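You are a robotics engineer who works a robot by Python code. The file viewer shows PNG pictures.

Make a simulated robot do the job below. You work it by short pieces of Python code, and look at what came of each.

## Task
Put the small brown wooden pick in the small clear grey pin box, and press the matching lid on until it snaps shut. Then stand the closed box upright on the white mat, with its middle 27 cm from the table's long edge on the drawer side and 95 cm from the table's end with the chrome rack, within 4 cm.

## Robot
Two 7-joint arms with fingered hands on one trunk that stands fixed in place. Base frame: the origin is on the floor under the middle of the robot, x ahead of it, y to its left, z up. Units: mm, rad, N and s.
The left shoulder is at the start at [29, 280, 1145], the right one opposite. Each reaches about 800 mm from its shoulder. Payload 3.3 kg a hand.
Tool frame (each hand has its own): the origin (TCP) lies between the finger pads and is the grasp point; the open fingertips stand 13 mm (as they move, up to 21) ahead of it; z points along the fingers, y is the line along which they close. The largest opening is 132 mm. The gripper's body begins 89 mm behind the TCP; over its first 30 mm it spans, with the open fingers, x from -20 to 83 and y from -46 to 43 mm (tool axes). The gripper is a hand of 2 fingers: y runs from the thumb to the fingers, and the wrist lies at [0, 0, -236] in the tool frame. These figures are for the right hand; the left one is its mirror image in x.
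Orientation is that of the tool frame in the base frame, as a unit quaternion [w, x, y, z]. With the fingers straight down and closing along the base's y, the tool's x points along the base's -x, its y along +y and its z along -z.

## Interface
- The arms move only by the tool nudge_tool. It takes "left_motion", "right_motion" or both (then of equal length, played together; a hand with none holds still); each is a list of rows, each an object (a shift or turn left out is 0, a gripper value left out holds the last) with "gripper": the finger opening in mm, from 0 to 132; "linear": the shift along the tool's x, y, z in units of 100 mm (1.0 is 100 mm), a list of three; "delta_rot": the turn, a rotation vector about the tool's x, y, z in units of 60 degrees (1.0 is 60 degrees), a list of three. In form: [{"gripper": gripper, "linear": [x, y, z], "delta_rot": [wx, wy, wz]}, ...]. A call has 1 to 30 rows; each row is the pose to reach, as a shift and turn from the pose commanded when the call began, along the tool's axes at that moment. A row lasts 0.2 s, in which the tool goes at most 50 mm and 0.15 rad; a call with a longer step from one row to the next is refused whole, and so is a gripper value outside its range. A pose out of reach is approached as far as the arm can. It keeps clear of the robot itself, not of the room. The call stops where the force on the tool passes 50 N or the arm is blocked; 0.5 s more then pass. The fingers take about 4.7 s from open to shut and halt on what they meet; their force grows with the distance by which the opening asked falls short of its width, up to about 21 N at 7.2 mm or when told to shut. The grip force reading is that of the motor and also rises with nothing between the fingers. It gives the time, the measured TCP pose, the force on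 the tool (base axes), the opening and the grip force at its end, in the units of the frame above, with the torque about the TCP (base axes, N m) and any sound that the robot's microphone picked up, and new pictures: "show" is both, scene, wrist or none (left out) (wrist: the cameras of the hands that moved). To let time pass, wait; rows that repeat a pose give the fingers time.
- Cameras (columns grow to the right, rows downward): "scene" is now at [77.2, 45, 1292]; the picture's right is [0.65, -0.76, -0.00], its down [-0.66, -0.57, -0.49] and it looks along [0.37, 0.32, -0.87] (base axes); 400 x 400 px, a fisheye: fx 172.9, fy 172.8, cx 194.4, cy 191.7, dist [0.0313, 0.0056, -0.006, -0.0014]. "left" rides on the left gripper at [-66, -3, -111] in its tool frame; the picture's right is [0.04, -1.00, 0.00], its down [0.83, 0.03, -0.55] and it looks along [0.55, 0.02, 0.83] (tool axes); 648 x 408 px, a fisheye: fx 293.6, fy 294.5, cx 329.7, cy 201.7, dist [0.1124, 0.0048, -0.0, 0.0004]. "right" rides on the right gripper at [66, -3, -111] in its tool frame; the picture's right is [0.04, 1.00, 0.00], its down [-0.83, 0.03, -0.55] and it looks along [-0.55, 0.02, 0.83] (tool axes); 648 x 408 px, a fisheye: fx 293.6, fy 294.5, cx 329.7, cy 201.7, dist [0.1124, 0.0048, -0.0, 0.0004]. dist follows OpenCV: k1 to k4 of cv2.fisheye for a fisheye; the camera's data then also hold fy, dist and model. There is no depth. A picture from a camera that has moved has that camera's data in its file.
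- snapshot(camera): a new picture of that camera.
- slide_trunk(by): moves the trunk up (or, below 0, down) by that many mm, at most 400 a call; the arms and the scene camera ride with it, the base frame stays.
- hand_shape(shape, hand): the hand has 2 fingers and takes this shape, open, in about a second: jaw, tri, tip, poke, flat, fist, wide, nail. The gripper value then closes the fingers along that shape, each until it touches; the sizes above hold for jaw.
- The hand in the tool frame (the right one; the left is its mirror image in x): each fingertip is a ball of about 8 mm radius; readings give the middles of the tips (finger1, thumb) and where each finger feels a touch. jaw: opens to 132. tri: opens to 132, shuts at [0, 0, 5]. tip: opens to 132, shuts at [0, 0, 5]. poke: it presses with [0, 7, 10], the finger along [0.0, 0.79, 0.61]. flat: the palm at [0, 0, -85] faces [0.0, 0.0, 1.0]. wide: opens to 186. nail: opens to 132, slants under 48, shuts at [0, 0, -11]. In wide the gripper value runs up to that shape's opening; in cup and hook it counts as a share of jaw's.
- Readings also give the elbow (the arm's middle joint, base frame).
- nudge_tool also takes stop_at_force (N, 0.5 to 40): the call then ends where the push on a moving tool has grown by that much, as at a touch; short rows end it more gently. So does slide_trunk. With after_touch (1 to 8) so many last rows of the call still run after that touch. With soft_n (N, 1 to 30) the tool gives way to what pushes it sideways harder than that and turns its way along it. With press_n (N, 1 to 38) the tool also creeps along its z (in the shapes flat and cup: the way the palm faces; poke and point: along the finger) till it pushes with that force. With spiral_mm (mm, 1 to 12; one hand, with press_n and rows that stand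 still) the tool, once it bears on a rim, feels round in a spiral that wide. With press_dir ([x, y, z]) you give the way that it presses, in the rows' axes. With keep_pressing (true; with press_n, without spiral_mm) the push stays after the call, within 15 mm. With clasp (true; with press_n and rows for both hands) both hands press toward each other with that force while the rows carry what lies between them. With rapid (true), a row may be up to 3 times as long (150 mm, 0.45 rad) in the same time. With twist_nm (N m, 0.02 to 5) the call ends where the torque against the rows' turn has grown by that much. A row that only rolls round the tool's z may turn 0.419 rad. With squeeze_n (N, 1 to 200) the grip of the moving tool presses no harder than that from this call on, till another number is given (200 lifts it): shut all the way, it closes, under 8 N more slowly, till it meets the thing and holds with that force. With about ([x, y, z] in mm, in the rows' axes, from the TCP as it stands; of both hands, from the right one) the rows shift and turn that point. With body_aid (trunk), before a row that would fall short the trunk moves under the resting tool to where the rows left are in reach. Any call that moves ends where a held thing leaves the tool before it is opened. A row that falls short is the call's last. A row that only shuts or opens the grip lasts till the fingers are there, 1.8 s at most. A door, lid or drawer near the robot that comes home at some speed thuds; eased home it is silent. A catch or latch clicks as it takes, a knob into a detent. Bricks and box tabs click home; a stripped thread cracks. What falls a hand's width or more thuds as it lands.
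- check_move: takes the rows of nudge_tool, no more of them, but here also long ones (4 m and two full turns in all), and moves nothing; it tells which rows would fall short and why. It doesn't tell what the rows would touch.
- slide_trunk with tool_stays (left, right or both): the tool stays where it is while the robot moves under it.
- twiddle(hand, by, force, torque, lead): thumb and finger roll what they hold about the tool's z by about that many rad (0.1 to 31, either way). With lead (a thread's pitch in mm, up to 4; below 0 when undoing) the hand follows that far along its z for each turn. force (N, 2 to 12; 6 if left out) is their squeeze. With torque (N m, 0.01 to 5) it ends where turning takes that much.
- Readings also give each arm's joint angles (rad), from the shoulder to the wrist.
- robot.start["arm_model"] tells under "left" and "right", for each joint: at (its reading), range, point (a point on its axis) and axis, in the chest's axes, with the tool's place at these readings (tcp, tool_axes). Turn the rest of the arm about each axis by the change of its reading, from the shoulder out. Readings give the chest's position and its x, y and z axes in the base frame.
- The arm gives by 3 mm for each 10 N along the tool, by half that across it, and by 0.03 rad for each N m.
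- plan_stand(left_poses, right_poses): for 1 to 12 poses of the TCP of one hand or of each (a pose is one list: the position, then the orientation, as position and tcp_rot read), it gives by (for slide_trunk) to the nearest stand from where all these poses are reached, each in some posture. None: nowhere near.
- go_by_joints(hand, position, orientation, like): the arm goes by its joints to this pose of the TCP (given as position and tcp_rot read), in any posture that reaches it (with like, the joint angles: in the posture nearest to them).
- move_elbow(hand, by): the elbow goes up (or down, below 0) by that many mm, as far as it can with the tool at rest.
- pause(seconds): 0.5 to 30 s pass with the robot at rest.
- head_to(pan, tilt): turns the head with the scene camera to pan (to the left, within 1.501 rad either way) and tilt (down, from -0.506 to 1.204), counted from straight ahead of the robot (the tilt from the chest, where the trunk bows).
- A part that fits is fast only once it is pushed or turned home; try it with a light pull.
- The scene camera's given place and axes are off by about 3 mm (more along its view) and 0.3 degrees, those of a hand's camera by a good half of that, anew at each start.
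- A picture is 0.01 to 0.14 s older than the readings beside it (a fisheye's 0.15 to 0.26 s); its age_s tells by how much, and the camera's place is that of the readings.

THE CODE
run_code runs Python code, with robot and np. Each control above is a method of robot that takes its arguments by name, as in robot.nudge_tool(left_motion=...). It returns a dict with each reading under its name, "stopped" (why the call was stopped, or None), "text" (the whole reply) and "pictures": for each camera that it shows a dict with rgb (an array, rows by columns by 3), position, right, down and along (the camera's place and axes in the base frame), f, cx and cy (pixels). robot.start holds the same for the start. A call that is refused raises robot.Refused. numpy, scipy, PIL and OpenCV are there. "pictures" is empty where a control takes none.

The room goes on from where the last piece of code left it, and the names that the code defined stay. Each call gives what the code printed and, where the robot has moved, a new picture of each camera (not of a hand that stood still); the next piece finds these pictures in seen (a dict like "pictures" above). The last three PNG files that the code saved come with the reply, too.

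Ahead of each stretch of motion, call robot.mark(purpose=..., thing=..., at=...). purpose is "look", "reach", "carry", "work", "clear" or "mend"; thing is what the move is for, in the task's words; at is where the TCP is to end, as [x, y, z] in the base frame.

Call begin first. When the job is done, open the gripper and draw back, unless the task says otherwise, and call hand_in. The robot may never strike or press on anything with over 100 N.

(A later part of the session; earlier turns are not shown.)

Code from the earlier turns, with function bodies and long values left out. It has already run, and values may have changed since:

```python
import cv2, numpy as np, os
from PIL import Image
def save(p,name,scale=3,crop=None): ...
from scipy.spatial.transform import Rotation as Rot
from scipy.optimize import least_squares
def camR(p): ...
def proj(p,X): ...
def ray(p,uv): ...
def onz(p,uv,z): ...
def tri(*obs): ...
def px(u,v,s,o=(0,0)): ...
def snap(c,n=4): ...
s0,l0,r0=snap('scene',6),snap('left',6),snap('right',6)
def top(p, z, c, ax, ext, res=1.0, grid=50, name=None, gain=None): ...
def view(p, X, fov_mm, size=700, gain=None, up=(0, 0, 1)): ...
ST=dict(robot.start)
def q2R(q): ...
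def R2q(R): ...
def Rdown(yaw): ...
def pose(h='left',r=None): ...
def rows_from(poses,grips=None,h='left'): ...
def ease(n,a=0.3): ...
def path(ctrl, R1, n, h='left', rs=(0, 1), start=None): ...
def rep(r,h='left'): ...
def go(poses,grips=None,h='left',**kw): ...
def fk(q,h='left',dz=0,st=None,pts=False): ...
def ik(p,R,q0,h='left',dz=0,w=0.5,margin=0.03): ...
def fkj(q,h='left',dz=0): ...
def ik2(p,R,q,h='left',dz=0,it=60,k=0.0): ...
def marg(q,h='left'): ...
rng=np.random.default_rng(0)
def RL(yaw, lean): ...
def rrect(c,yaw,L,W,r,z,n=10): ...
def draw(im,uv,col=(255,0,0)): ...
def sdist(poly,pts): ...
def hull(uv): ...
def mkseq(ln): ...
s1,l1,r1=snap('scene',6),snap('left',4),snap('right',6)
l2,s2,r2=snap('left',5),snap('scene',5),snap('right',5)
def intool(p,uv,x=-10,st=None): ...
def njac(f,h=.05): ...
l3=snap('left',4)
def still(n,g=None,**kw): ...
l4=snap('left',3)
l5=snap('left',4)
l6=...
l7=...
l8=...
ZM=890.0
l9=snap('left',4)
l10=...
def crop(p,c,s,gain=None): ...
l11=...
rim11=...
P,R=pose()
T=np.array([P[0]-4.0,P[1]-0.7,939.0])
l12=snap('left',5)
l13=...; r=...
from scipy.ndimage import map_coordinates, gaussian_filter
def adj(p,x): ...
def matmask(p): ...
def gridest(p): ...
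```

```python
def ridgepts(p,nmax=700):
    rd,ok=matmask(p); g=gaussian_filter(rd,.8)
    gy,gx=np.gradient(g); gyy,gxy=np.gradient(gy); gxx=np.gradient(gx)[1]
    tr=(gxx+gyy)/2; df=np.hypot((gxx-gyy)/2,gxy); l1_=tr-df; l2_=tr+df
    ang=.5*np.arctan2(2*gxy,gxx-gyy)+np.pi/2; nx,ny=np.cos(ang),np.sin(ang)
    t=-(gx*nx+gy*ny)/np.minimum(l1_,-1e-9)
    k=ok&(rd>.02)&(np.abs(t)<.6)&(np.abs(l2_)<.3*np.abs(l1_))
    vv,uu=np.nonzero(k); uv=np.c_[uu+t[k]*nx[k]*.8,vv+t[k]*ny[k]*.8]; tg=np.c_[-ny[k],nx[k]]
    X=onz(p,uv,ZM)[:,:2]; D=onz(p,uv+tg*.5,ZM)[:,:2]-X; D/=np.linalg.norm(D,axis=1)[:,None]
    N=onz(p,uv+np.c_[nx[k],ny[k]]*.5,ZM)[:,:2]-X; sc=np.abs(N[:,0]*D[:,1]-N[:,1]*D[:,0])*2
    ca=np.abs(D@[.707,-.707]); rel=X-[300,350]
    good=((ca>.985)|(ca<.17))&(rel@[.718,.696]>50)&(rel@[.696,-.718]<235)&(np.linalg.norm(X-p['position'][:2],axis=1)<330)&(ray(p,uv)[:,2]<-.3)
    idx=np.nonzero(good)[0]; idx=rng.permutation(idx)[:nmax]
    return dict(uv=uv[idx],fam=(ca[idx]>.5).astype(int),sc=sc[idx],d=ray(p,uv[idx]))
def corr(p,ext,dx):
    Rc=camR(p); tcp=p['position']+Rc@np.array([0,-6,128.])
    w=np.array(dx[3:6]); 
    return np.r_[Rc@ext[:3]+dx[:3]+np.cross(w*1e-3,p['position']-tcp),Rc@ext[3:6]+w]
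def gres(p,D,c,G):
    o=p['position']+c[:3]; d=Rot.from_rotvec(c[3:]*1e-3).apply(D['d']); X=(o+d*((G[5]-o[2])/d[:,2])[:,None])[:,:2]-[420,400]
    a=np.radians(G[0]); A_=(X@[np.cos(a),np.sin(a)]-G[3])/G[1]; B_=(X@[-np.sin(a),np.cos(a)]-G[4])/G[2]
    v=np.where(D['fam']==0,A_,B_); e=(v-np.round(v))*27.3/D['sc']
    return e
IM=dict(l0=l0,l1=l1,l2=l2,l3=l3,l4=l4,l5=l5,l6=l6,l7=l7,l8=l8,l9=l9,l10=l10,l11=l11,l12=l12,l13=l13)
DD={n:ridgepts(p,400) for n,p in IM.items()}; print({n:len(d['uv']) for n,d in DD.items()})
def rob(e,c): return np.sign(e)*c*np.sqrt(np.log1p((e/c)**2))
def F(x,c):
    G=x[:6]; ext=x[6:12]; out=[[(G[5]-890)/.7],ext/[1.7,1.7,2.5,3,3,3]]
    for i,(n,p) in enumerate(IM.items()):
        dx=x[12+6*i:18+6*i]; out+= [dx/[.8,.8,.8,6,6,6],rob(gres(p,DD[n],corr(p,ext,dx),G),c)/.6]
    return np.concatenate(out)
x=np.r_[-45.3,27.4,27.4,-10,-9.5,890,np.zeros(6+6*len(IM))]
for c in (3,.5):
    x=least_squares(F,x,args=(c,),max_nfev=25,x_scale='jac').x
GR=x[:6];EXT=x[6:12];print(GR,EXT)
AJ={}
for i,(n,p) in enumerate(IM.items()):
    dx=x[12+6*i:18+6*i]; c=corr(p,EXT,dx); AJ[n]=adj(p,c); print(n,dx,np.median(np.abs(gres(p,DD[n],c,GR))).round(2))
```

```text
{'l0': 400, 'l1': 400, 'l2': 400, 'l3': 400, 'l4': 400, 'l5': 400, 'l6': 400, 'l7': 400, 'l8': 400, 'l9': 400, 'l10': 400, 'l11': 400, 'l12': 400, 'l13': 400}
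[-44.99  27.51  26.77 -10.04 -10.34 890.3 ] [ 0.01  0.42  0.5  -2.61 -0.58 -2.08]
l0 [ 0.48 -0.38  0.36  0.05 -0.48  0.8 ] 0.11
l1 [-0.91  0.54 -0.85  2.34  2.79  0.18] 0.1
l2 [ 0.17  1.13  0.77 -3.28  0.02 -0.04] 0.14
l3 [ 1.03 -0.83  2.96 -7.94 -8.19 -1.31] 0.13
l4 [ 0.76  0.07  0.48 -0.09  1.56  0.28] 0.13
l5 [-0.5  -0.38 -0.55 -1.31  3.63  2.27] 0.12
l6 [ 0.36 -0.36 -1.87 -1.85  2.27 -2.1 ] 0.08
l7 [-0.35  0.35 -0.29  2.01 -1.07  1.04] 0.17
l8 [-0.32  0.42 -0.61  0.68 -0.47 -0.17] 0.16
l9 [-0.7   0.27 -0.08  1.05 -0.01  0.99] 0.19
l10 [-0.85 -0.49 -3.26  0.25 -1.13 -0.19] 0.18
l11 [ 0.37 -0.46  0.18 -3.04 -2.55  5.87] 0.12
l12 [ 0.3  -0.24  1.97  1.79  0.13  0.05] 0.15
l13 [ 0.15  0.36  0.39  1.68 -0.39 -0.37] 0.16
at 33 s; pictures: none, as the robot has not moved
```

```python
def refine(p,verbose=True):
    D=ridgepts(p,900); x=np.zeros(6)
    for c in (3,.5):
        x=least_squares(lambda dx:np.r_[dx/[.8,.8,.8,6,6,6],rob(gres(p,D,corr(p,EXT,dx),GR),c)/.6],x).x
    if verbose: print('refine',len(D['uv']),x,np.median(np.abs(gres(p,D,corr(p,EXT,x),GR))).round(2))
    q=adj(p,corr(p,EXT,x)); q['dx']=x; return q
LC=np.array([315,449.]); a135=np.array([.7071,-.7071])
ims=[top(AJ[n],ZM+5,LC,a135,(-85,85,-52,52),.22,10,gain=(50,210)) for n in ('l0','l5','l6','l7','l8','l2')]
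Image.fromarray(np.vstack([np.hstack(ims[i:i+2]) for i in (0,2,4)])).save('l.png')
Image.fromarray(crop(l8,(0,0,170,210),6,(50,190))[0]).save('r.png')
Image.fromarray(np.hstack([crop(l13,(0,85,70,205),9,(50,210))[0],crop(l11,(0,85,70,205),9,(50,210))[0]])).save('s.png')
```

```text
at 33 s; pictures: l.png, r.png, s.png
```

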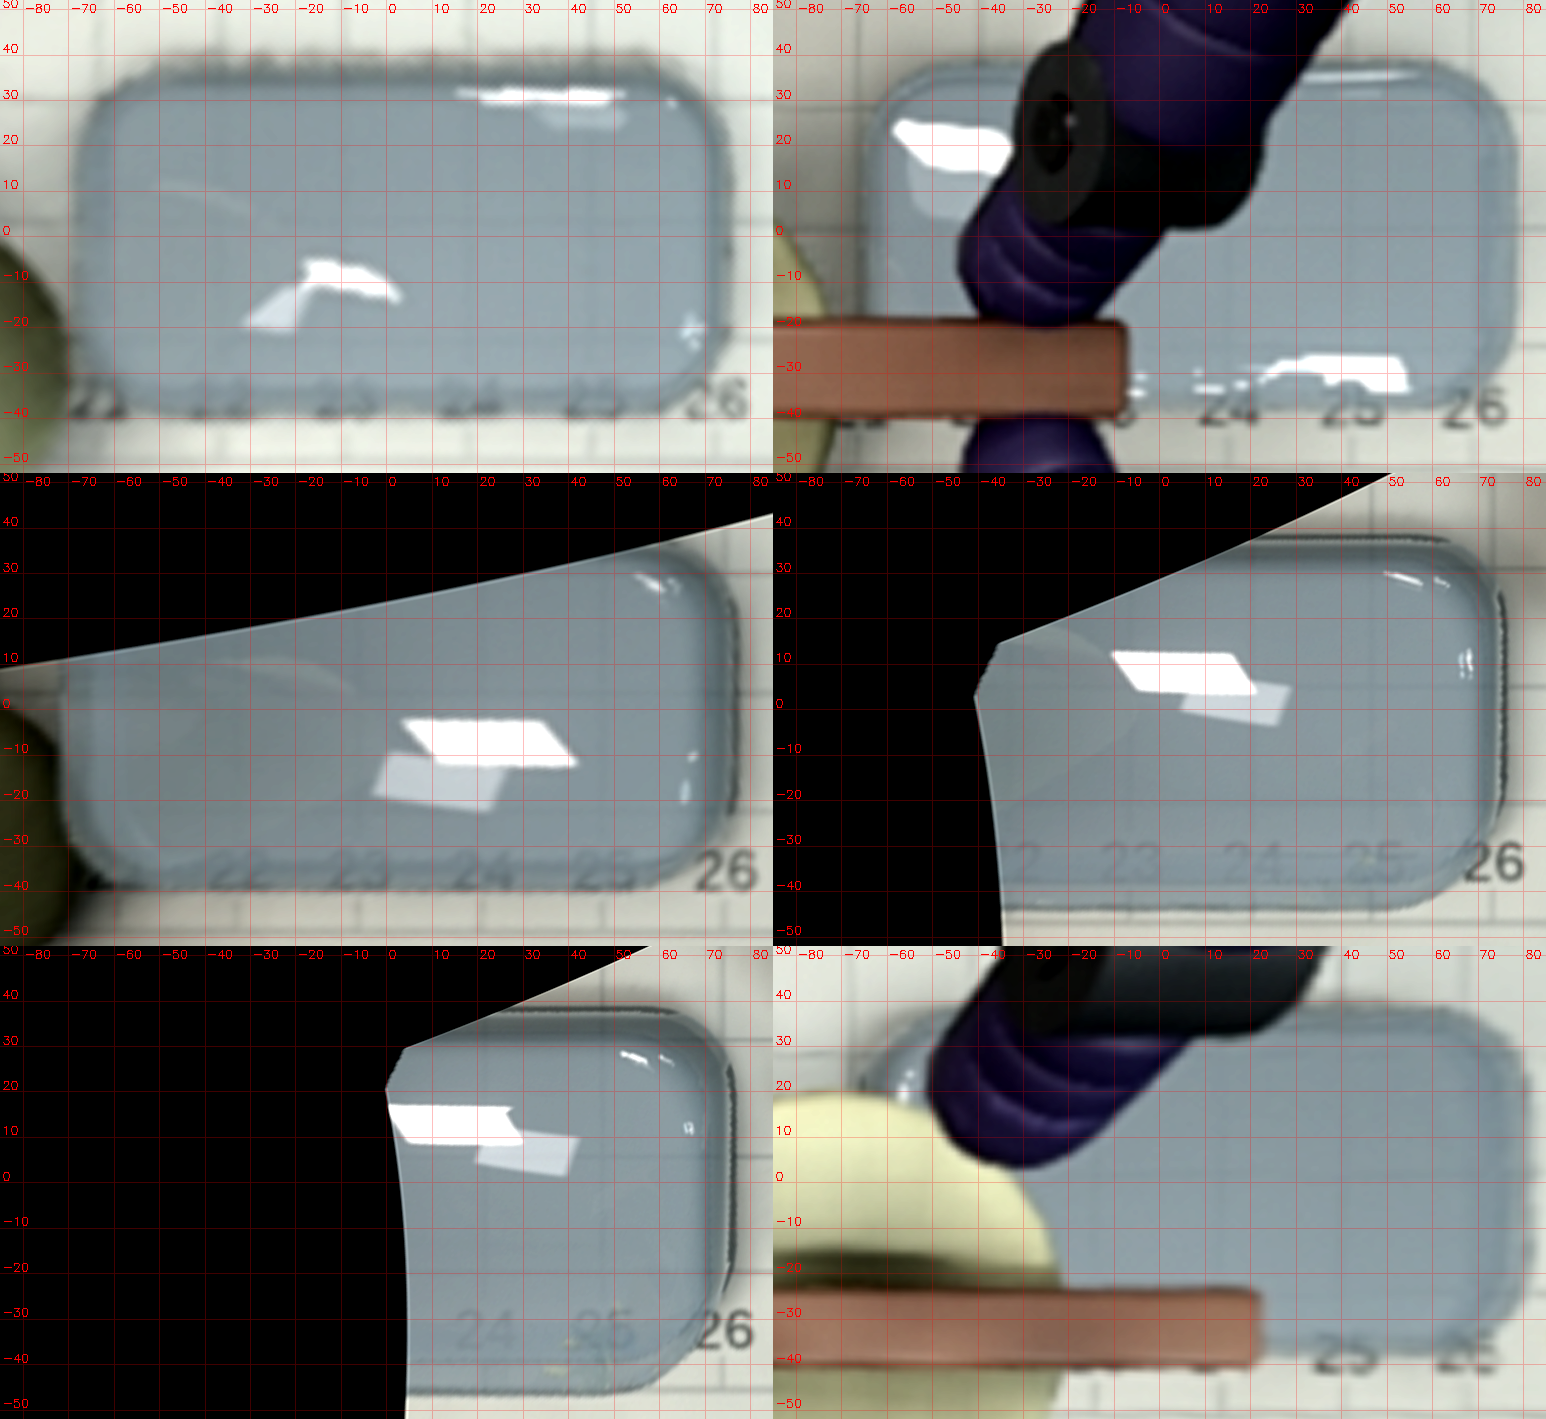

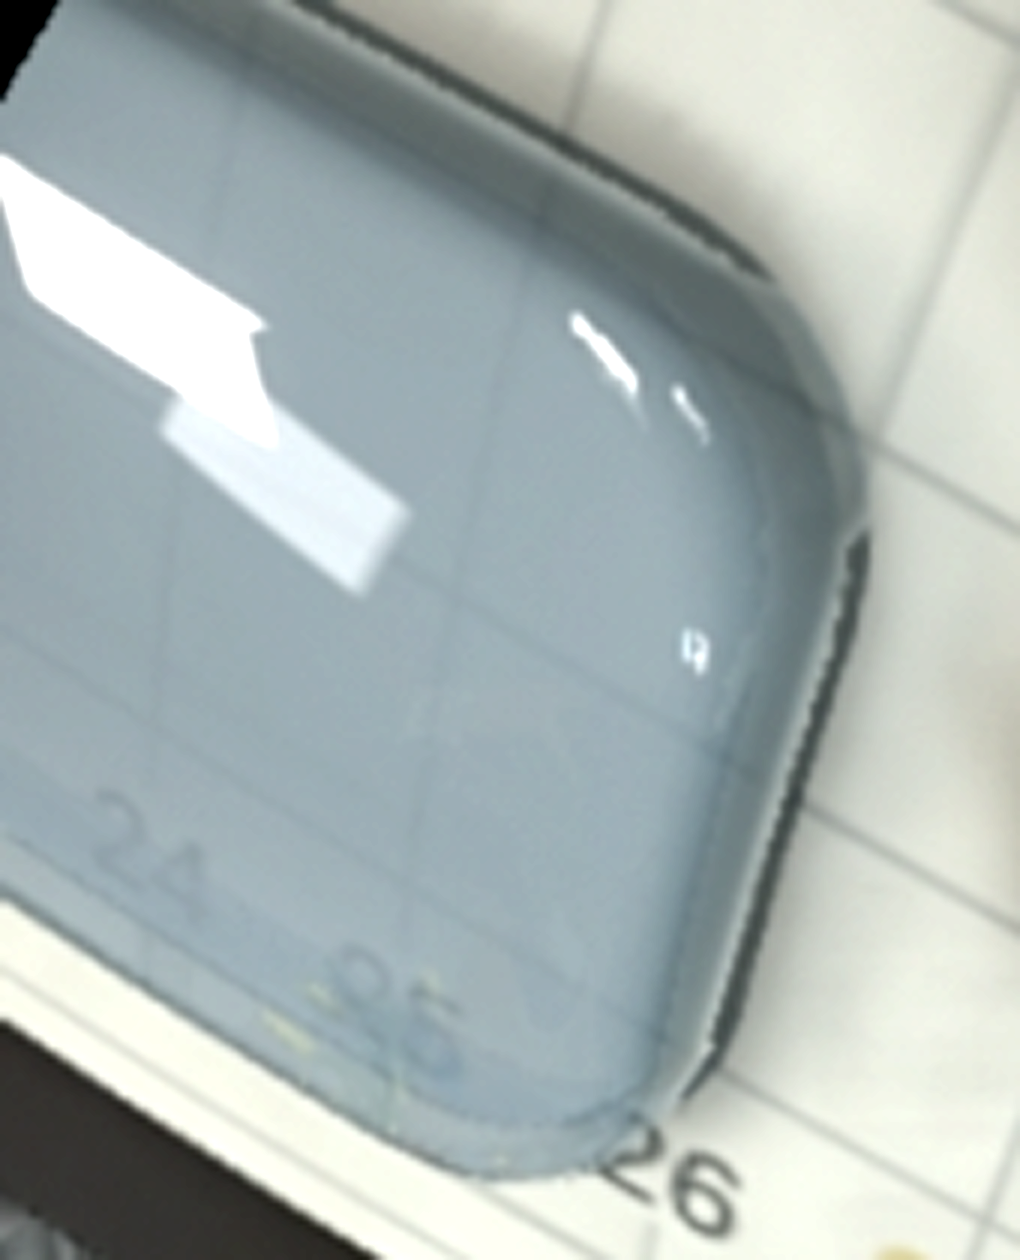

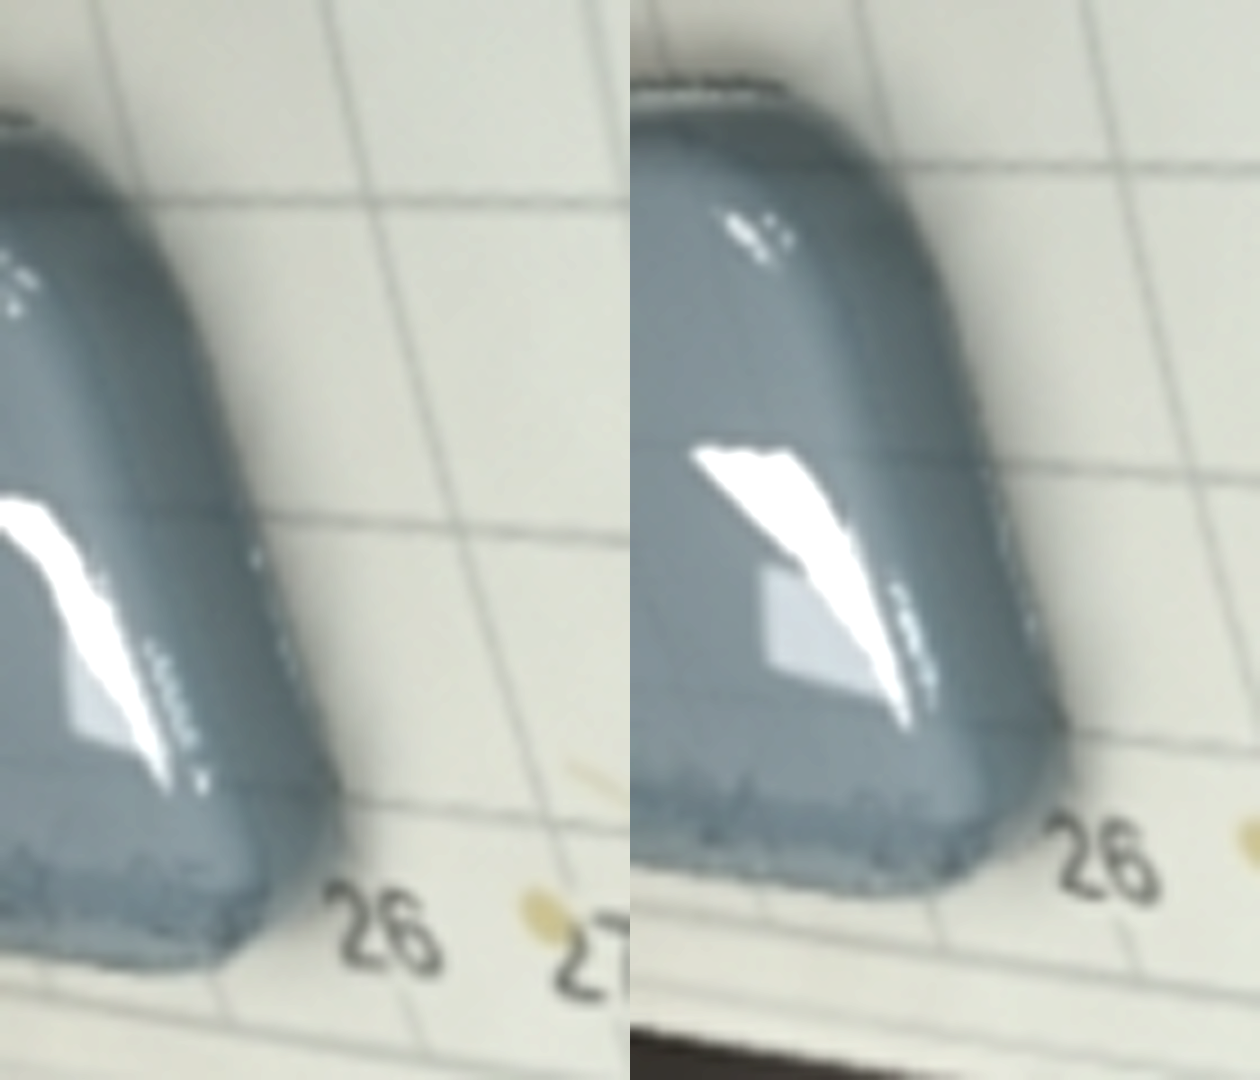

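```python
b45=np.array([.7071,.7071])
LC=np.r_[np.array([315,449.])+3*a135-1*b45,0]; print(LC)
LN=2.5
robot.mark(purpose='reach',thing='matching lid',at=(LC+[0,0,904]).tolist())
P,R=pose()
ps=path([P+[0,0,75],P+[-60,110,60],LC+[40,-30,990],LC+[0,0,935]],RL(135,LN),20,rs=(.08,.97))
print(np.array([p for p,_ in ps[:6]]))
c=robot.check_move(left_motion=rows_from(ps+[(LC+[0,0,902],RL(135,LN))]))['text']; print(c)
if c.startswith('every'):
    r=go(ps,[None]*2+[88]*18,squeeze_n=200)
    l14=refine(snap('left',6)); r14=snap('right',4); s14=snap('scene',3)
    im,vp=crop(l14,(130,0,530,320),3.5,(30,220)); draw(im,vp(rrect(LC,135,140,73,21,891))); draw(im,vp(rrect(LC,135,140,73,21,902)),(0,160,0)); Image.fromarray(im).save('l.png')
    Image.fromarray(np.hstack([view(s14,LC+[0,0,970],300,600)[0],view(r14,LC+[0,0,970],300,600)[0]])).save('s.png')
```

```text
[316.41 446.17   0.  ]
[[538.97 248.96 941.13]
 [538.43 249.9  949.36]
 [535.96 253.99 961.61]
 [529.61 263.59 974.27]
 [519.18 277.8  983.7 ]
 [506.12 293.9  989.35]]
every row is in reach
left fingertips at the last pose, as now bent (base frame): [[306.0, 434.0, 911.0], [330.0, 458.0, 912.0]]
t 38.3 stopped None pos [316.7 444.5 932.4] yaw/tilt [134.95   1.36   1.8 ]
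{'force': [0.2, 0.2, -0.1], 'moment': [0.01, -0.01, 0.04], 'opening': 87.3, 'finger_force': 0.1, 'shape': 'nail', 'fingertips': [[0.3, 51.8, 4.5], [-0.6, -52.1, 4.6]], 'joint angles': [1.866, -0.178, 2.051, 1.967, 1.037, 0.113, 0.606], 'elbow': [304.5, 254.6, 1323.6]}
{"left joints allow a turn about the tool's z of": [3.665, -2.443], 'trunk travel left (down, up)': [-537.0, 224.0], 'chest position': [7.4, 1.8, 1265.0], 'chest axes': [[0.9999, 0.0, -0.0159], [0.0, 1.0, -0.0015], [0.0159, 0.0015, 0.9999]], 'head pan, tilt': [0.71, 1.059]}
refine 900 [ 0.44 -1.04 -1.08 -0.76  2.7   1.07] 0.18
at 38 s; pictures: scene, left, l.png, s.png
```

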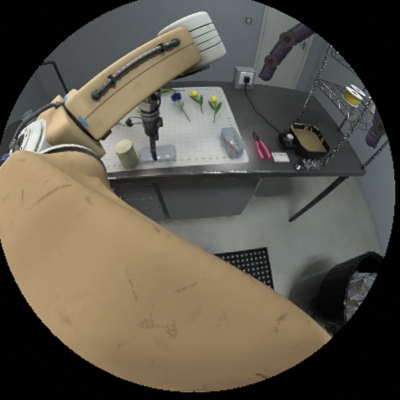

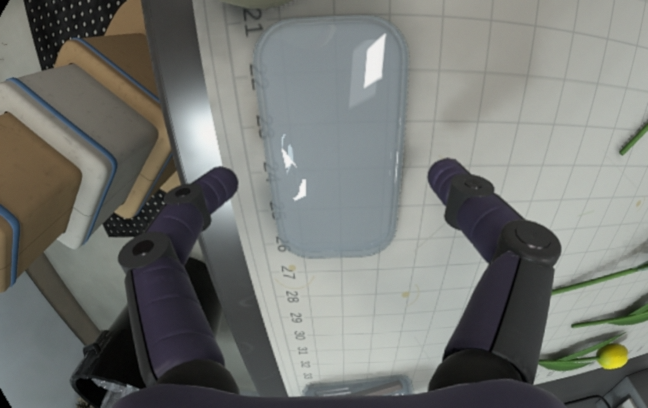

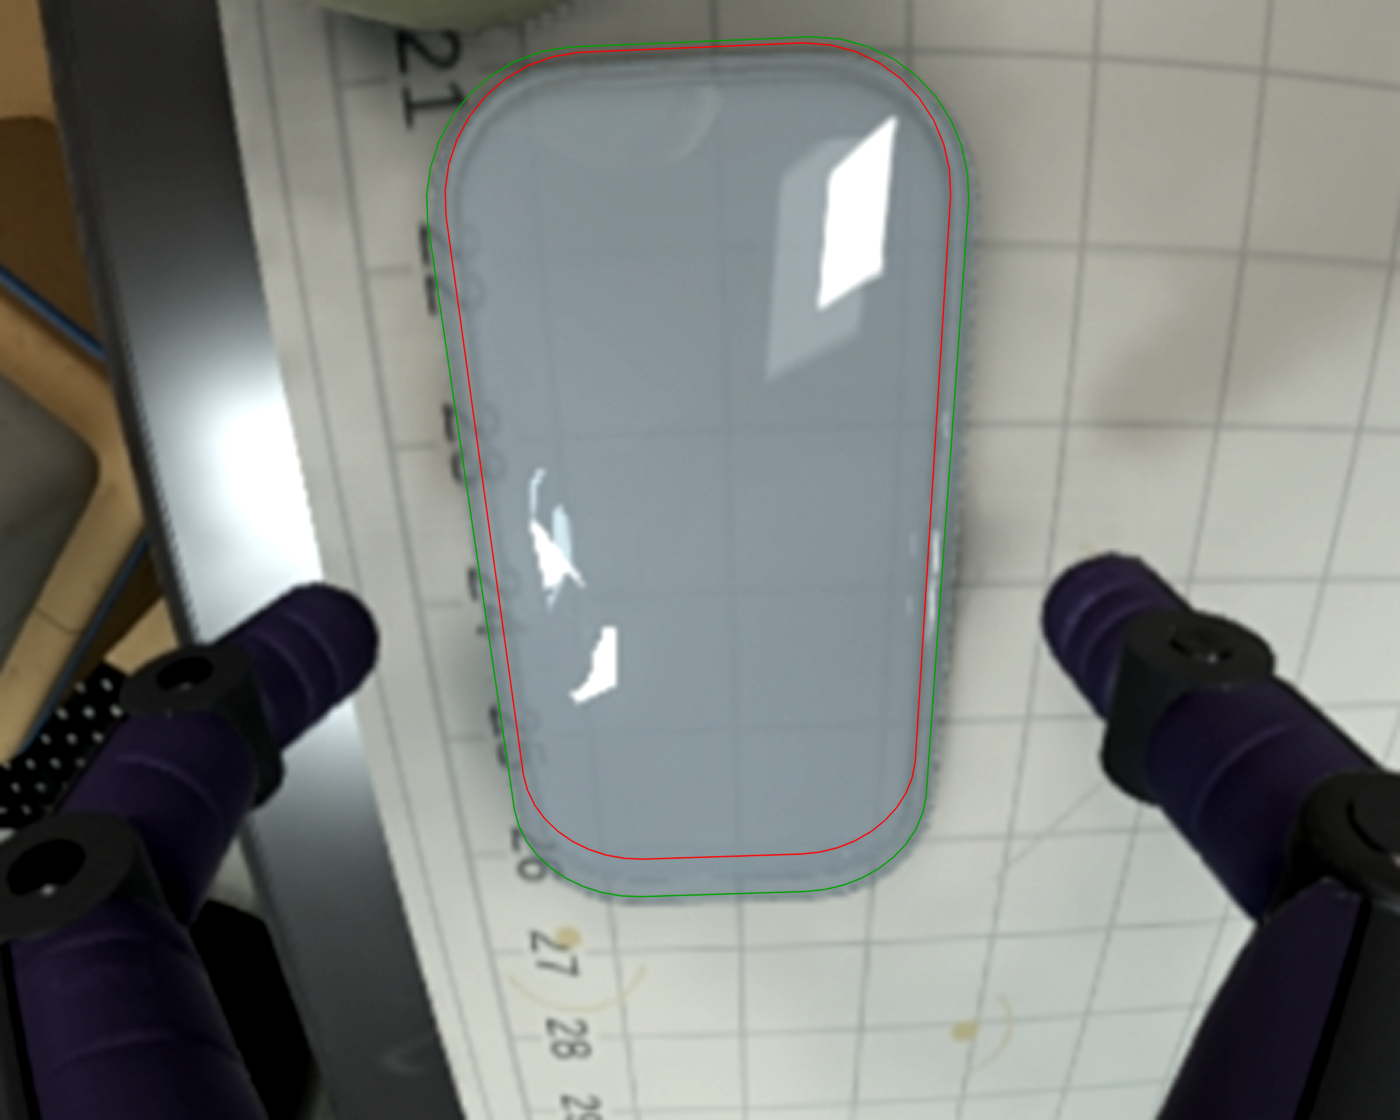

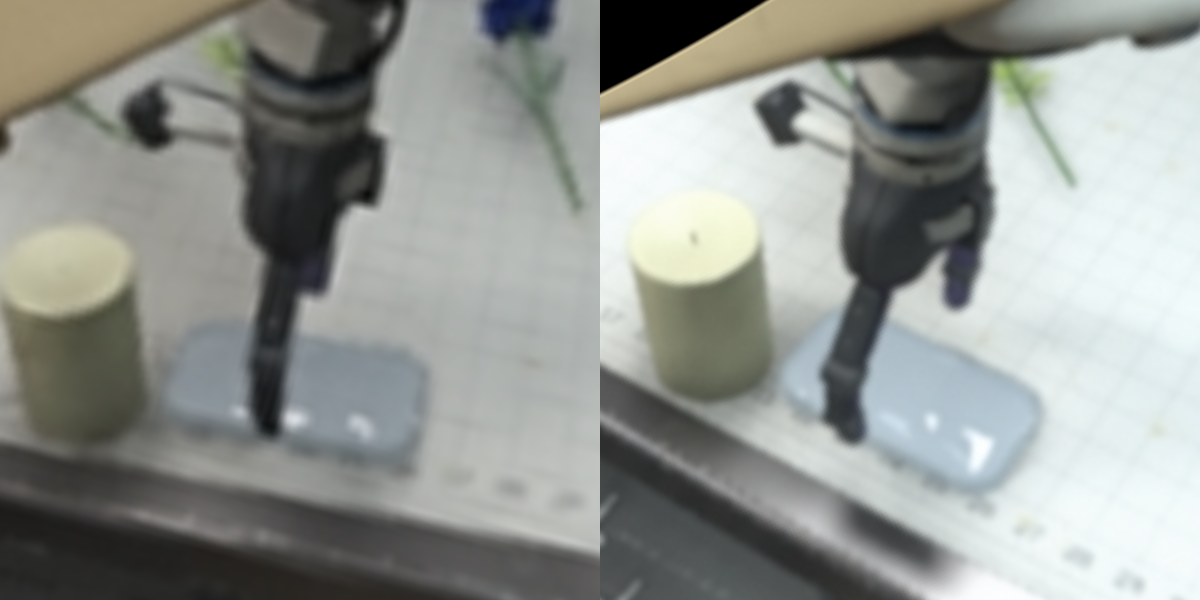

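```python
def lidpts(L,W,r,H,fl,n=10):
    out=[rrect((0,0),0,L,W,r,0,n)]
    for t in np.linspace(0,np.pi/2,5):
        k=fl*(1-np.cos(t)); out.append(rrect((0,0),0,L-2*k,W-2*k,r-k,H-fl+fl*np.sin(t),n))
    return np.vstack(out)
def place(pts,c,yaw): return Rot.from_euler('z',yaw,degrees=True).apply(pts)+c
SIL=[(l14,np.array([px(u_,v,3.5,(130,0)) for u_,v in [(600,57),(700,53),(800,51),(900,66),(955,120),(975,220),(970,400),(958,550),(945,700),(925,835),(880,885),(780,903),(650,905),(560,885),(502,700),(480,545),(457,390),(432,210),(465,102)]])),
 (AJ['l8'],np.array([px(u_,v,6) for u_,v in [(330,3),(560,122),(760,262),(835,370),(870,490),(810,800),(740,1030),(590,1160),(480,1180),(250,1050),(10,905)]])),
 (AJ['l11'],np.array([px(u_-630,v,9,(0,85)) for u_,v in [(700,80),(870,140),(945,290),(1030,600),(1072,745),(960,880),(850,896),(660,868)]])),
 (AJ['l6'],np.array([px(u_,v,7) for u_,v in [(262,30),(257,200),(330,385),(600,482),(900,590),(1030,607),(1165,400),(1197,170),(1140,25)]]))]
def f(x):
    M=place(lidpts(*x[3:8]),[x[0],x[1],890.3],x[2]); return np.concatenate([sdist(hull(proj(p,M)),q) for p,q in SIL])
def dense(pts,n=10):
    return pts
# use pinhole-rectified hulls so that straight edges stay straight
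def silres(p,M,q):
    c=M.mean(0); d=c-p['position']; Ld=np.linalg.norm(d); d/=Ld; r_=np.cross(d,[.3,.9,.1]); r_/=np.linalg.norm(r_); dn=np.cross(d,r_)
    g=lambda Y:np.stack([Y@r_,Y@dn],-1)/(Y@d)[:,None]*Ld
    return sdist(hull(g(M-p['position'])),g(ray(p,q)))
def f(x):
    M=place(lidpts(*x[3:8]),[x[0],x[1],890.3],x[2]); return np.concatenate([silres(p,M,q) for p,q in SIL])
s=least_squares(f,[317,445,135,140,73,21,14,4],jac=njac(f)); print(s.x,np.abs(s.fun).mean(),np.abs(s.fun).max())
LID=s.x[3:8]; LC=np.r_[s.x[:2],0]
if abs(s.x[0]-317)<4 and abs(s.x[1]-445)<4:
    Rl=RL(s.x[2],LN); G=LC+[0,0,899.0]-Rl.apply([0,-.3,4.6])-np.r_[l14['dx'][:2],0]*.5; print(G)
    robot.mark(purpose='reach',thing='matching lid',at=G.tolist())
    r=go(path([G],Rl,6))
    l15=refine(snap('left',5))
    im,vp=crop(l15,(130,0,530,320),3.5,(30,220)); Image.fromarray(im).save('l.png')
```

```text
[318.42 445.56 134.84 140.23  74.19  19.57  12.98   2.31] 0.4431100738499021 1.1845474530965403
[318.13 445.72 903.6 ]
t 39.8 stopped None pos [317.9 446.7 904.7] yaw/tilt [134.95   1.9    1.41]
{'force': [-0.2, 0.0, 0.3], 'moment': [0.01, -0.01, 0.0], 'opening': 87.3, 'finger_force': 0.0, 'shape': 'nail', 'fingertips': [[0.3, 51.8, 4.5], [-0.6, -52.1, 4.6]], 'joint angles': [1.806, -0.138, 2.11, 1.901, 0.993, 0.08, 0.635], 'elbow': [309.4, 264.8, 1306.5]}
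{"left joints allow a turn about the tool's z of": [3.665, -2.443], 'trunk travel left (down, up)': [-537.0, 224.0], 'chest position': [7.4, 1.9, 1265.2], 'chest axes': [[0.9999, 0.0, -0.0159], [0.0, 1.0, -0.0016], [0.0159, 0.0016, 0.9999]], 'head pan, tilt': [0.71, 1.059]}
refine 900 [-1.26 -3.54  2.03 -1.7   1.92 -0.9 ] 0.18
at 40 s; pictures: scene, left, l.png
```

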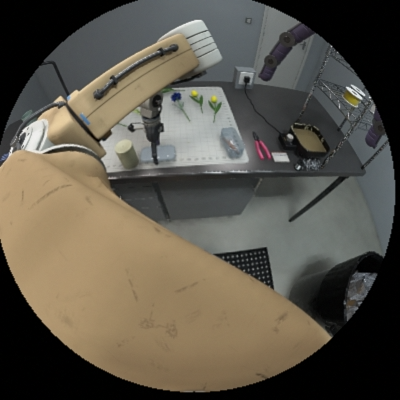

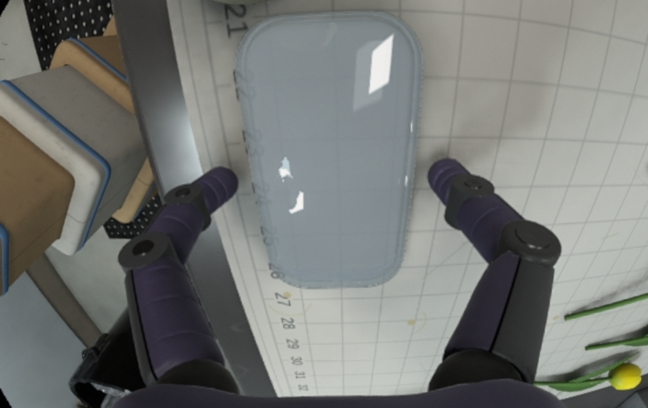

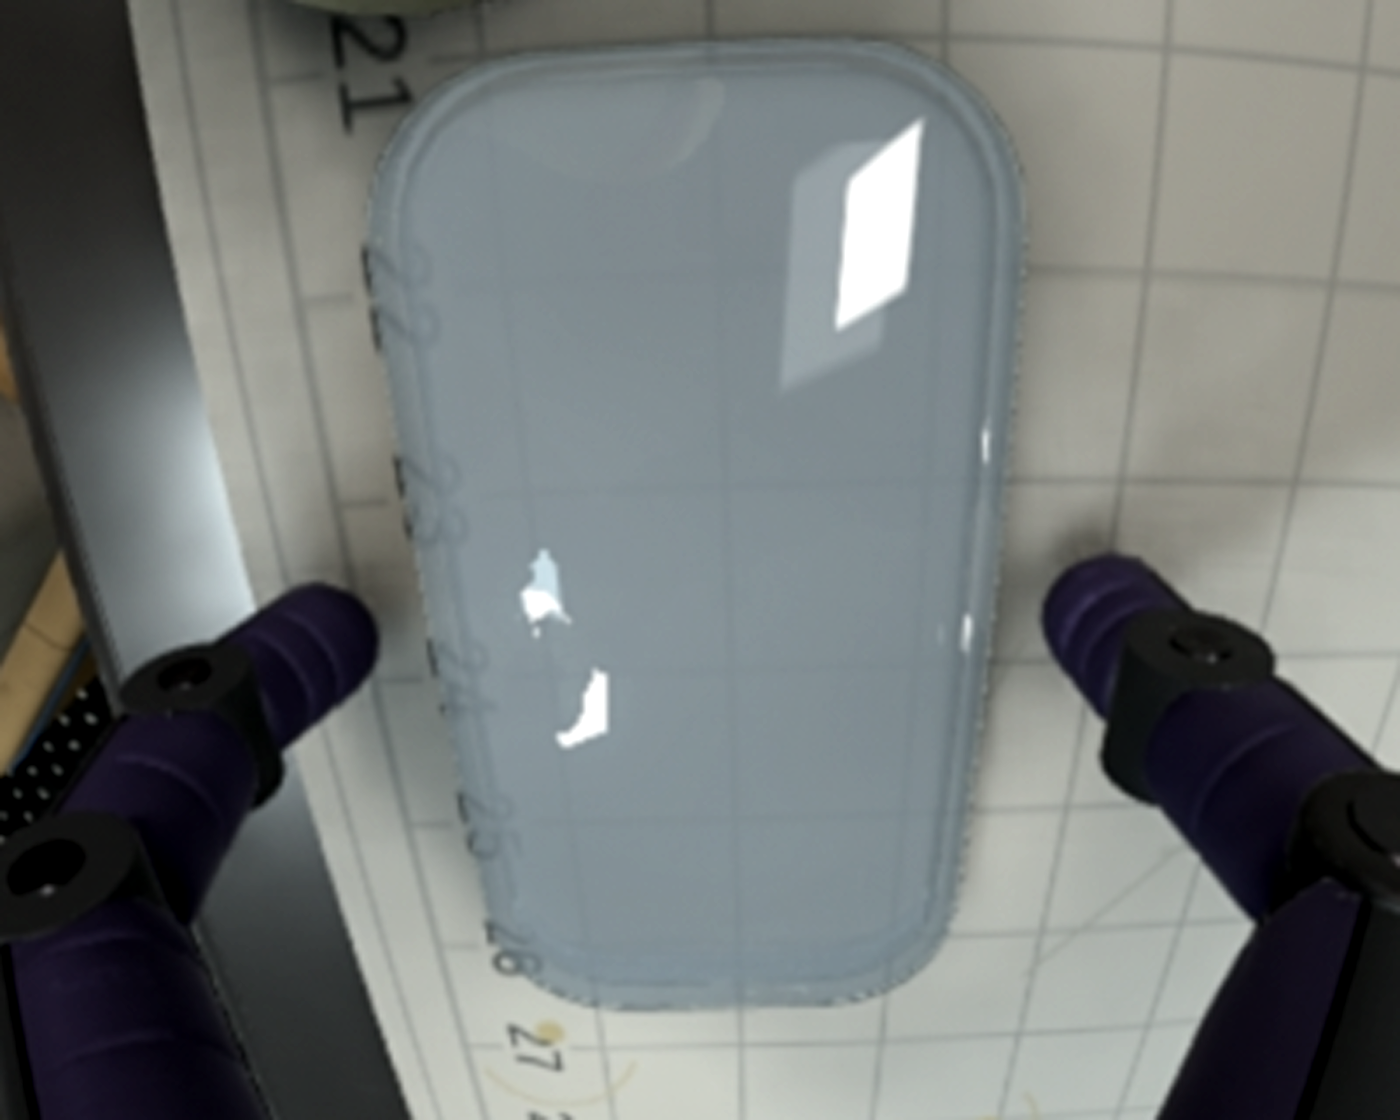

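```python
l15=refine(snap('left',5))
r=still(5,press_n=2.5)
l16=refine(snap('left',5))
P,R=pose(); print([P+R.apply(t)+l16['dx'][:3] for t in ST['left_fingertips']],LC)
```

```text
refine 900 [-1.18 -3.56  1.99 -1.59  2.   -0.93] 0.16
t 41.0 stopped None pos [318.9 447.  904.8] yaw/tilt [134.95   1.9    1.41]
{'force': [0.3, 0.7, 4.0], 'mean force': [0.12, 0.36, 1.85], 'moment': [-0.06, 0.05, 0.02], 'opening': 87.4, 'finger_force': 0.1, 'shape': 'nail', 'fingertips': [[0.3, 51.8, 4.5], [-0.6, -52.1, 4.6]], 'touch': [[5.6, 55.7, 13.7], [5.0, -57.6, 12.9]], 'joint angles': [1.803, -0.134, 2.112, 1.897, 0.993, 0.079, 0.637], 'elbow': [309.3, 265.8, 1308.1]}
{"left joints allow a turn about the tool's z of": [3.665, -2.443], 'trunk travel left (down, up)': [-537.0, 224.0], 'chest position': [7.2, 1.7, 1265.2], 'chest axes': [[0.9999, 0.0, -0.0158], [0.0, 1.0, -0.0014], [0.0158, 0.0014, 0.9999]], 'head pan, tilt': [0.71, 1.059]}
refine 900 [-0.04 -0.55 -0.56  0.58  0.87 -0.19] 0.19
[array([282.28, 409.74, 900.04]), array([355.14, 483.82, 899.35])] [318.42 445.56   0.  ]
at 41 s; pictures: scene
```

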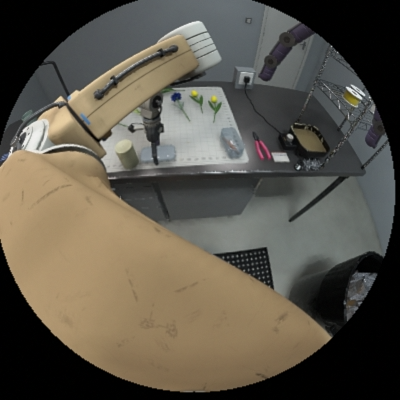

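```python
r=still(2,0,squeeze_n=8,press_n=2.5)
l17=refine(snap('left',5)); ST17=dict(ST); Image.fromarray(crop(l17,(130,0,530,320),3,(30,220))[0]).save('l.png')
if r['left_finger_force']>5 and 66<r['left_opening']<78:
    robot.mark(purpose='carry',thing='matching lid',at=[542,250,950])
    P,R=pose()
    r=go([(P+[dx,-dx,z],R) for dx,z in ((0,4),(0,12),(1,22),(3,32),(5,38))])
    l18=refine(snap('left',5)); Image.fromarray(crop(l18,(130,0,530,320),3,(30,220))[0]).save('r.png')
```

```text
t 43.2 stopped None pos [318.  447.3 903.7] yaw/tilt [134.79   1.78   1.98]
{'force': [1.1, -0.8, 1.6], 'mean force': [0.74, -0.06, 1.65], 'moment': [0.07, -0.1, -0.04], 'opening': 70.1, 'finger_force': 8.1, 'shape': 'nail', 'fingertips': [[0.3, 37.5, -0.4], [0.3, -48.5, 5.4]], 'touch': [[0.2, 32.4, 0.3], [1.3, -43.8, 5.3]], 'joint angles': [1.799, -0.148, 2.11, 1.906, 0.984, 0.068, 0.641], 'elbow': [310.1, 263.6, 1306.5]}
{"left joints allow a turn about the tool's z of": [3.665, -2.443], 'trunk travel left (down, up)': [-537.0, 224.0], 'chest position': [7.4, 1.7, 1265.2], 'chest axes': [[0.9999, 0.0, -0.016], [0.0, 1.0, -0.0014], [0.016, 0.0014, 0.9999]], 'head pan, tilt': [0.71, 1.059]}
refine 900 [-0.21 -1.16  0.05 -0.88  0.77  0.11] 0.17
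t 44.6 stopped None pos [323.6 442.1 941.1] yaw/tilt [134.94   1.83   1.87]
{'force': [-0.3, -0.8, -0.7], 'moment': [0.0, 0.0, -0.01], 'opening': 70.2, 'finger_force': 8.0, 'shape': 'nail', 'fingertips': [[0.3, 39.0, 0.0], [0.3, -48.5, 5.4]], 'touch': [[-0.1, 32.8, -0.5], [-0.5, -42.7, 4.3]], 'joint angles': [1.89, -0.187, 2.061, 1.941, 1.026, 0.159, 0.637], 'elbow': [305.7, 251.3, 1331.6]}
{"left joints allow a turn about the tool's z of": [3.665, -2.443], 'trunk travel left (down, up)': [-537.0, 224.0], 'chest position': [7.3, 1.7, 1265.2], 'chest axes': [[0.9999, 0.0, -0.0159], [0.0, 1.0, -0.0015], [0.0159, 0.0015, 0.9999]], 'head pan, tilt': [0.71, 1.059]}
refine 900 [-0.35 -0.25 -3.6  -1.4   0.23 -1.55] 0.16
at 45 s; pictures: scene, left, l.png, r.png
```

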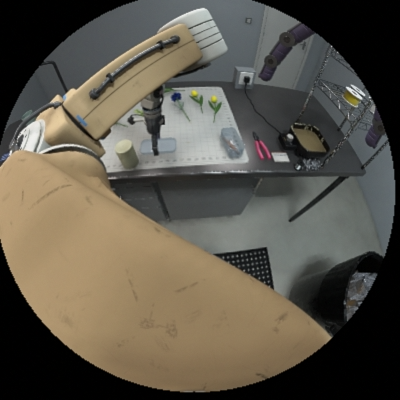

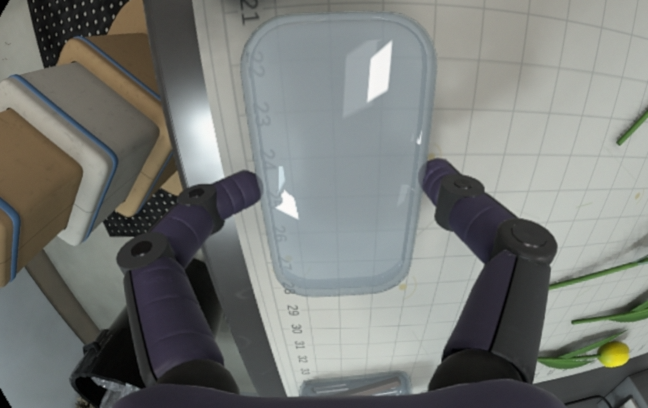

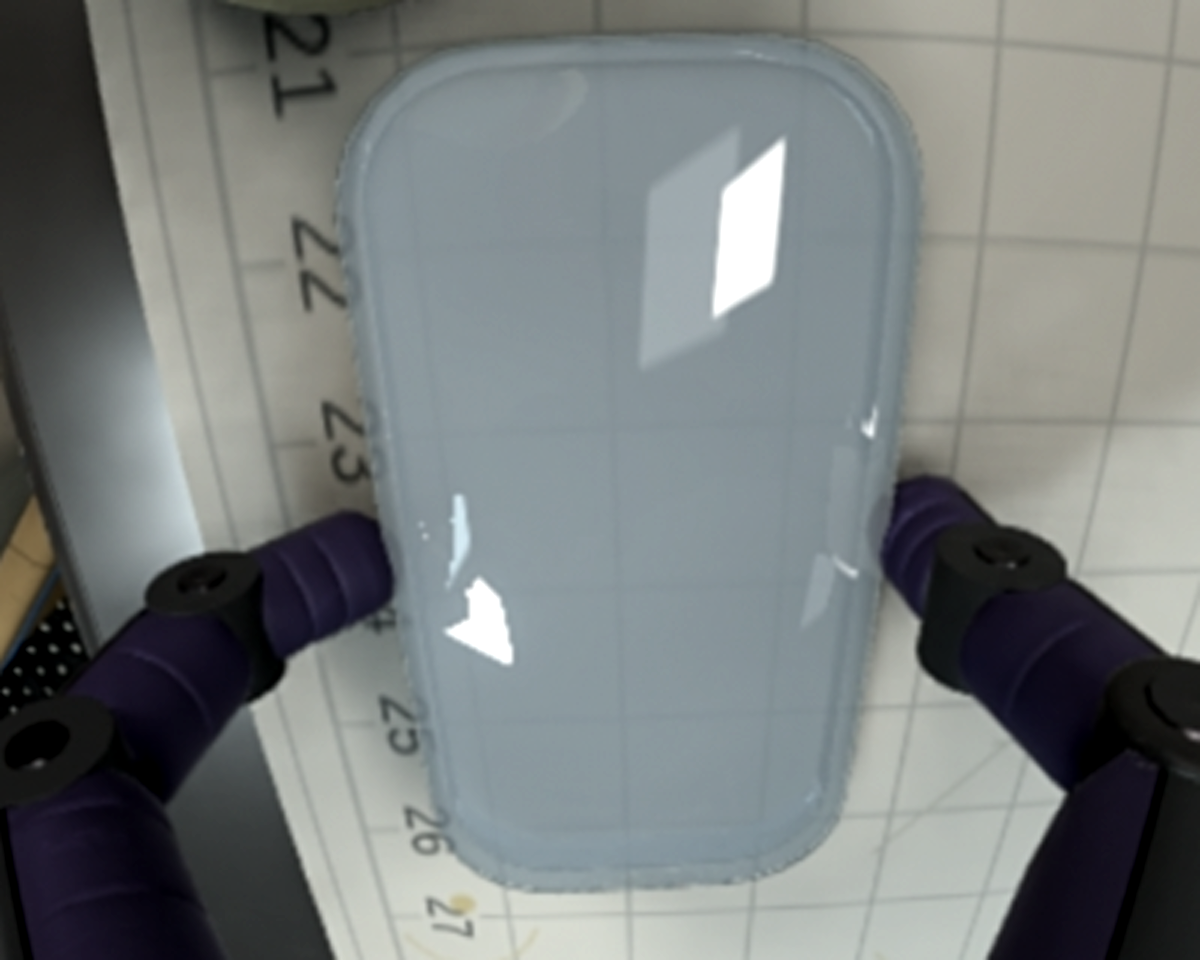

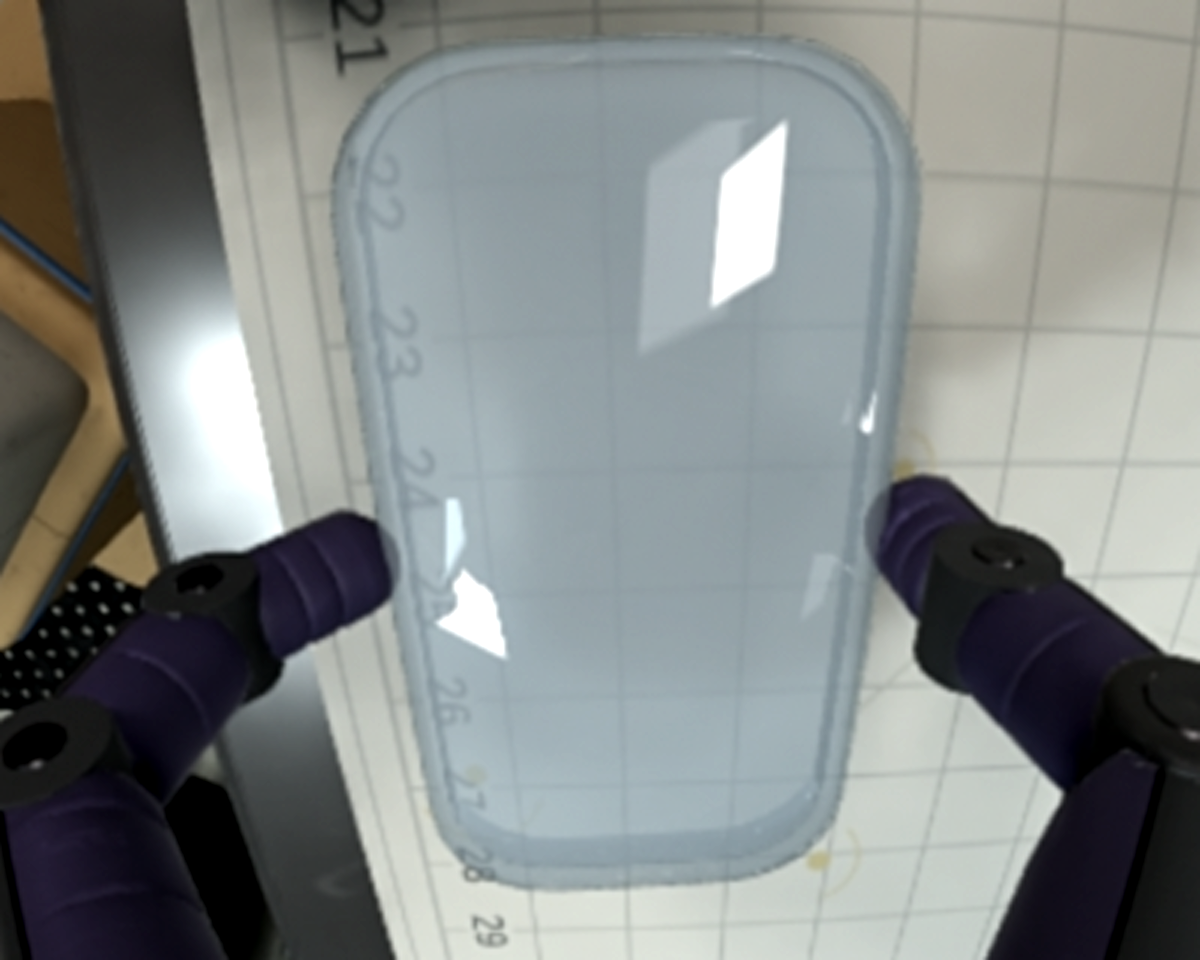

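```python
def silcurve(p,M,n=120):
    c=M.mean(0); d=c-p['position']; Ld=np.linalg.norm(d); d/=Ld; r_=np.cross(d,[.3,.9,.1]); r_/=np.linalg.norm(r_); dn=np.cross(d,r_)
    Y=M-p['position']; H=hull(np.stack([Y@r_,Y@dn],-1)/(Y@d)[:,None]); H=np.r_[H,H[:1]]
    Ls=np.r_[0,np.cumsum(np.linalg.norm(np.diff(H,axis=0),axis=1))]; t=np.linspace(0,Ls[-1],n,endpoint=False)
    Q=np.c_[np.interp(t,Ls,H[:,0]),np.interp(t,Ls,H[:,1])]
    uv=proj(p,p['position']+100*(d+Q[:,:1]*r_+Q[:,1:]*dn))
    tg=np.roll(uv,-1,0)-np.roll(uv,1,0); tg/=np.linalg.norm(tg,axis=1)[:,None]; nr=np.c_[tg[:,1],-tg[:,0]]
    nr*=np.sign(((uv-uv.mean(0))*nr).sum(1))[:,None]
    return uv,tg,nr
def edges(p,M,w=5,n=120):
    uv,tg,nr=silcurve(p,M,n); g=p['rgb'][...,0].astype(float); s=np.arange(-w,w+.01,.25); out=[]
    for a,t,m in zip(uv,tg,nr):
        pr=np.mean([map_coordinates(g,((a+k*t)[None]+s[:,None]*m)[:,::-1].T,order=1) for k in np.arange(-2,2.1,1)],0)
        if pr.min()<65: continue
        gr=np.gradient(gaussian_filter(pr,2)); i=gr.argmax()
        if gr[i]>1.0 and 1<i<len(s)-2: out.append(a+s[i]*m)
    return np.array(out)
def tpose(p):   # tool pose that belongs to a (refined) picture
    Rt=camR(p)@RCT.T; return p['position']-Rt@PCT,Rot.from_matrix(Rt)
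raw=snap('left',1); P,R=pose(); q=adj(raw,corr(raw,EXT,np.zeros(6)))
RCT=R.as_matrix().T@camR(q); PCT=R.inv().apply(q['position']-P); print(PCT)
M0=place(lidpts(*LID),[LC[0],LC[1],890.3],134.84)
EE=[(p,edges(p,M0,4)) for p in (l14,l15,l16)]
def f(x):
    M=place(lidpts(x[3],x[4],x[5],13.5,3),[x[0],x[1],890.3],x[2]); return np.concatenate([silres(p,M,q) for p,q in EE])
s=least_squares(f,[318,445,135,140,74,20],jac=njac(f),loss='soft_l1',f_scale=.3); print(s.x,np.median(np.abs(s.fun)))
LM=lidpts(s.x[3],s.x[4],s.x[5],13.5,3)
def lidfit(p,x0,w=6,prior=None):
    # x: lid bottom centre (base), yaw, tilt about its long axis, tilt about its short axis (deg)
    def M(x): return Rot.from_euler('ZXY',x[3:6],degrees=True).apply(LM)+x[:3]
    x=np.array(x0,float)
    for ww in (w,3):
        E=edges(p,M(x),ww)
        f=lambda x:np.r_[silres(p,M(x),E),[] if prior is None else (x-x0)*prior]
        s=least_squares(f,x,jac=njac(f),loss='soft_l1',f_scale=.3); x=s.x
    cov=np.linalg.inv(s.jac.T@s.jac)*.25**2
    print('lid',x,len(E),np.median(np.abs(s.fun)).round(2),'sd',np.sqrt(np.diag(cov)))
    return x,E,M(x)
x16,_,_=lidfit(l16,[s.x[0],s.x[1],890.3,135,0,0])
x17,_,_=lidfit(l17,[s.x[0]+3.5,s.x[1]+3.5,893,135,3,0])
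x18,E,M=lidfit(l18,x17+np.r_[tpose(l18)[0]-tpose(l17)[0],0,0,0])
for p,x in((l16,x16),(l17,x17),(l18,x18)):
    Pt,Rt=tpose(p); LP=Rt.inv().apply(x[:3]-Pt); LR=Rt.inv()*Rot.from_euler('ZXY',x[3:6],degrees=True)
    print(LP,LR.apply([0,0,1])*100,LR.apply([1,0,0])*100)
print('contacts in lid frame',[LR.inv().apply(np.array(t)-LP) for t in ST['left_touch']])
im,vp=crop(l18,(130,0,530,320),3,(30,220)); draw(im,(silcurve(l18,M)[0]-[130,0]+.5)*3-.5)
for e in E: cv2.circle(im,tuple(np.round((e-[130,0]+.5)*3-.5).astype(int).tolist()),2,(0,200,0),-1)
Image.fromarray(im).save('l.png')
```

```text
[ -65.42   -2.63 -111.41]
[318.15 445.44 135.1  141.09  75.65  21.41] 0.2139255330356788
lid [318.03 445.31 889.91 134.94  -0.08   0.38] 96 0.2 sd [0.06 0.05 0.13 0.1  0.37 0.14]
lid [321.87 448.82 892.56 135.31   2.07  -0.95] 82 0.19 sd [0.07 0.07 0.18 0.12 0.37 0.19]
lid [326.77 444.59 925.42 134.53   2.82   0.22] 98 0.14 sd [0.06 0.06 0.09 0.07 0.36 0.11]
[ 0.55  0.45 13.53] [ -4.53   0.83 -99.89] [-99.9    0.01   4.53]
[ 0.85 -4.57 10.17] [ -3.06  -3.92 -99.88] [-99.95   0.56   3.04]
[ 1.09 -4.44 12.04] [ -4.84  -4.86 -99.76] [-99.88  -0.59   4.87]
contacts in lid frame [array([ 0.35, 37.81, 10.76]), array([  1.43, -37.83,   9.66])]
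at 45 s; pictures: l.png
```

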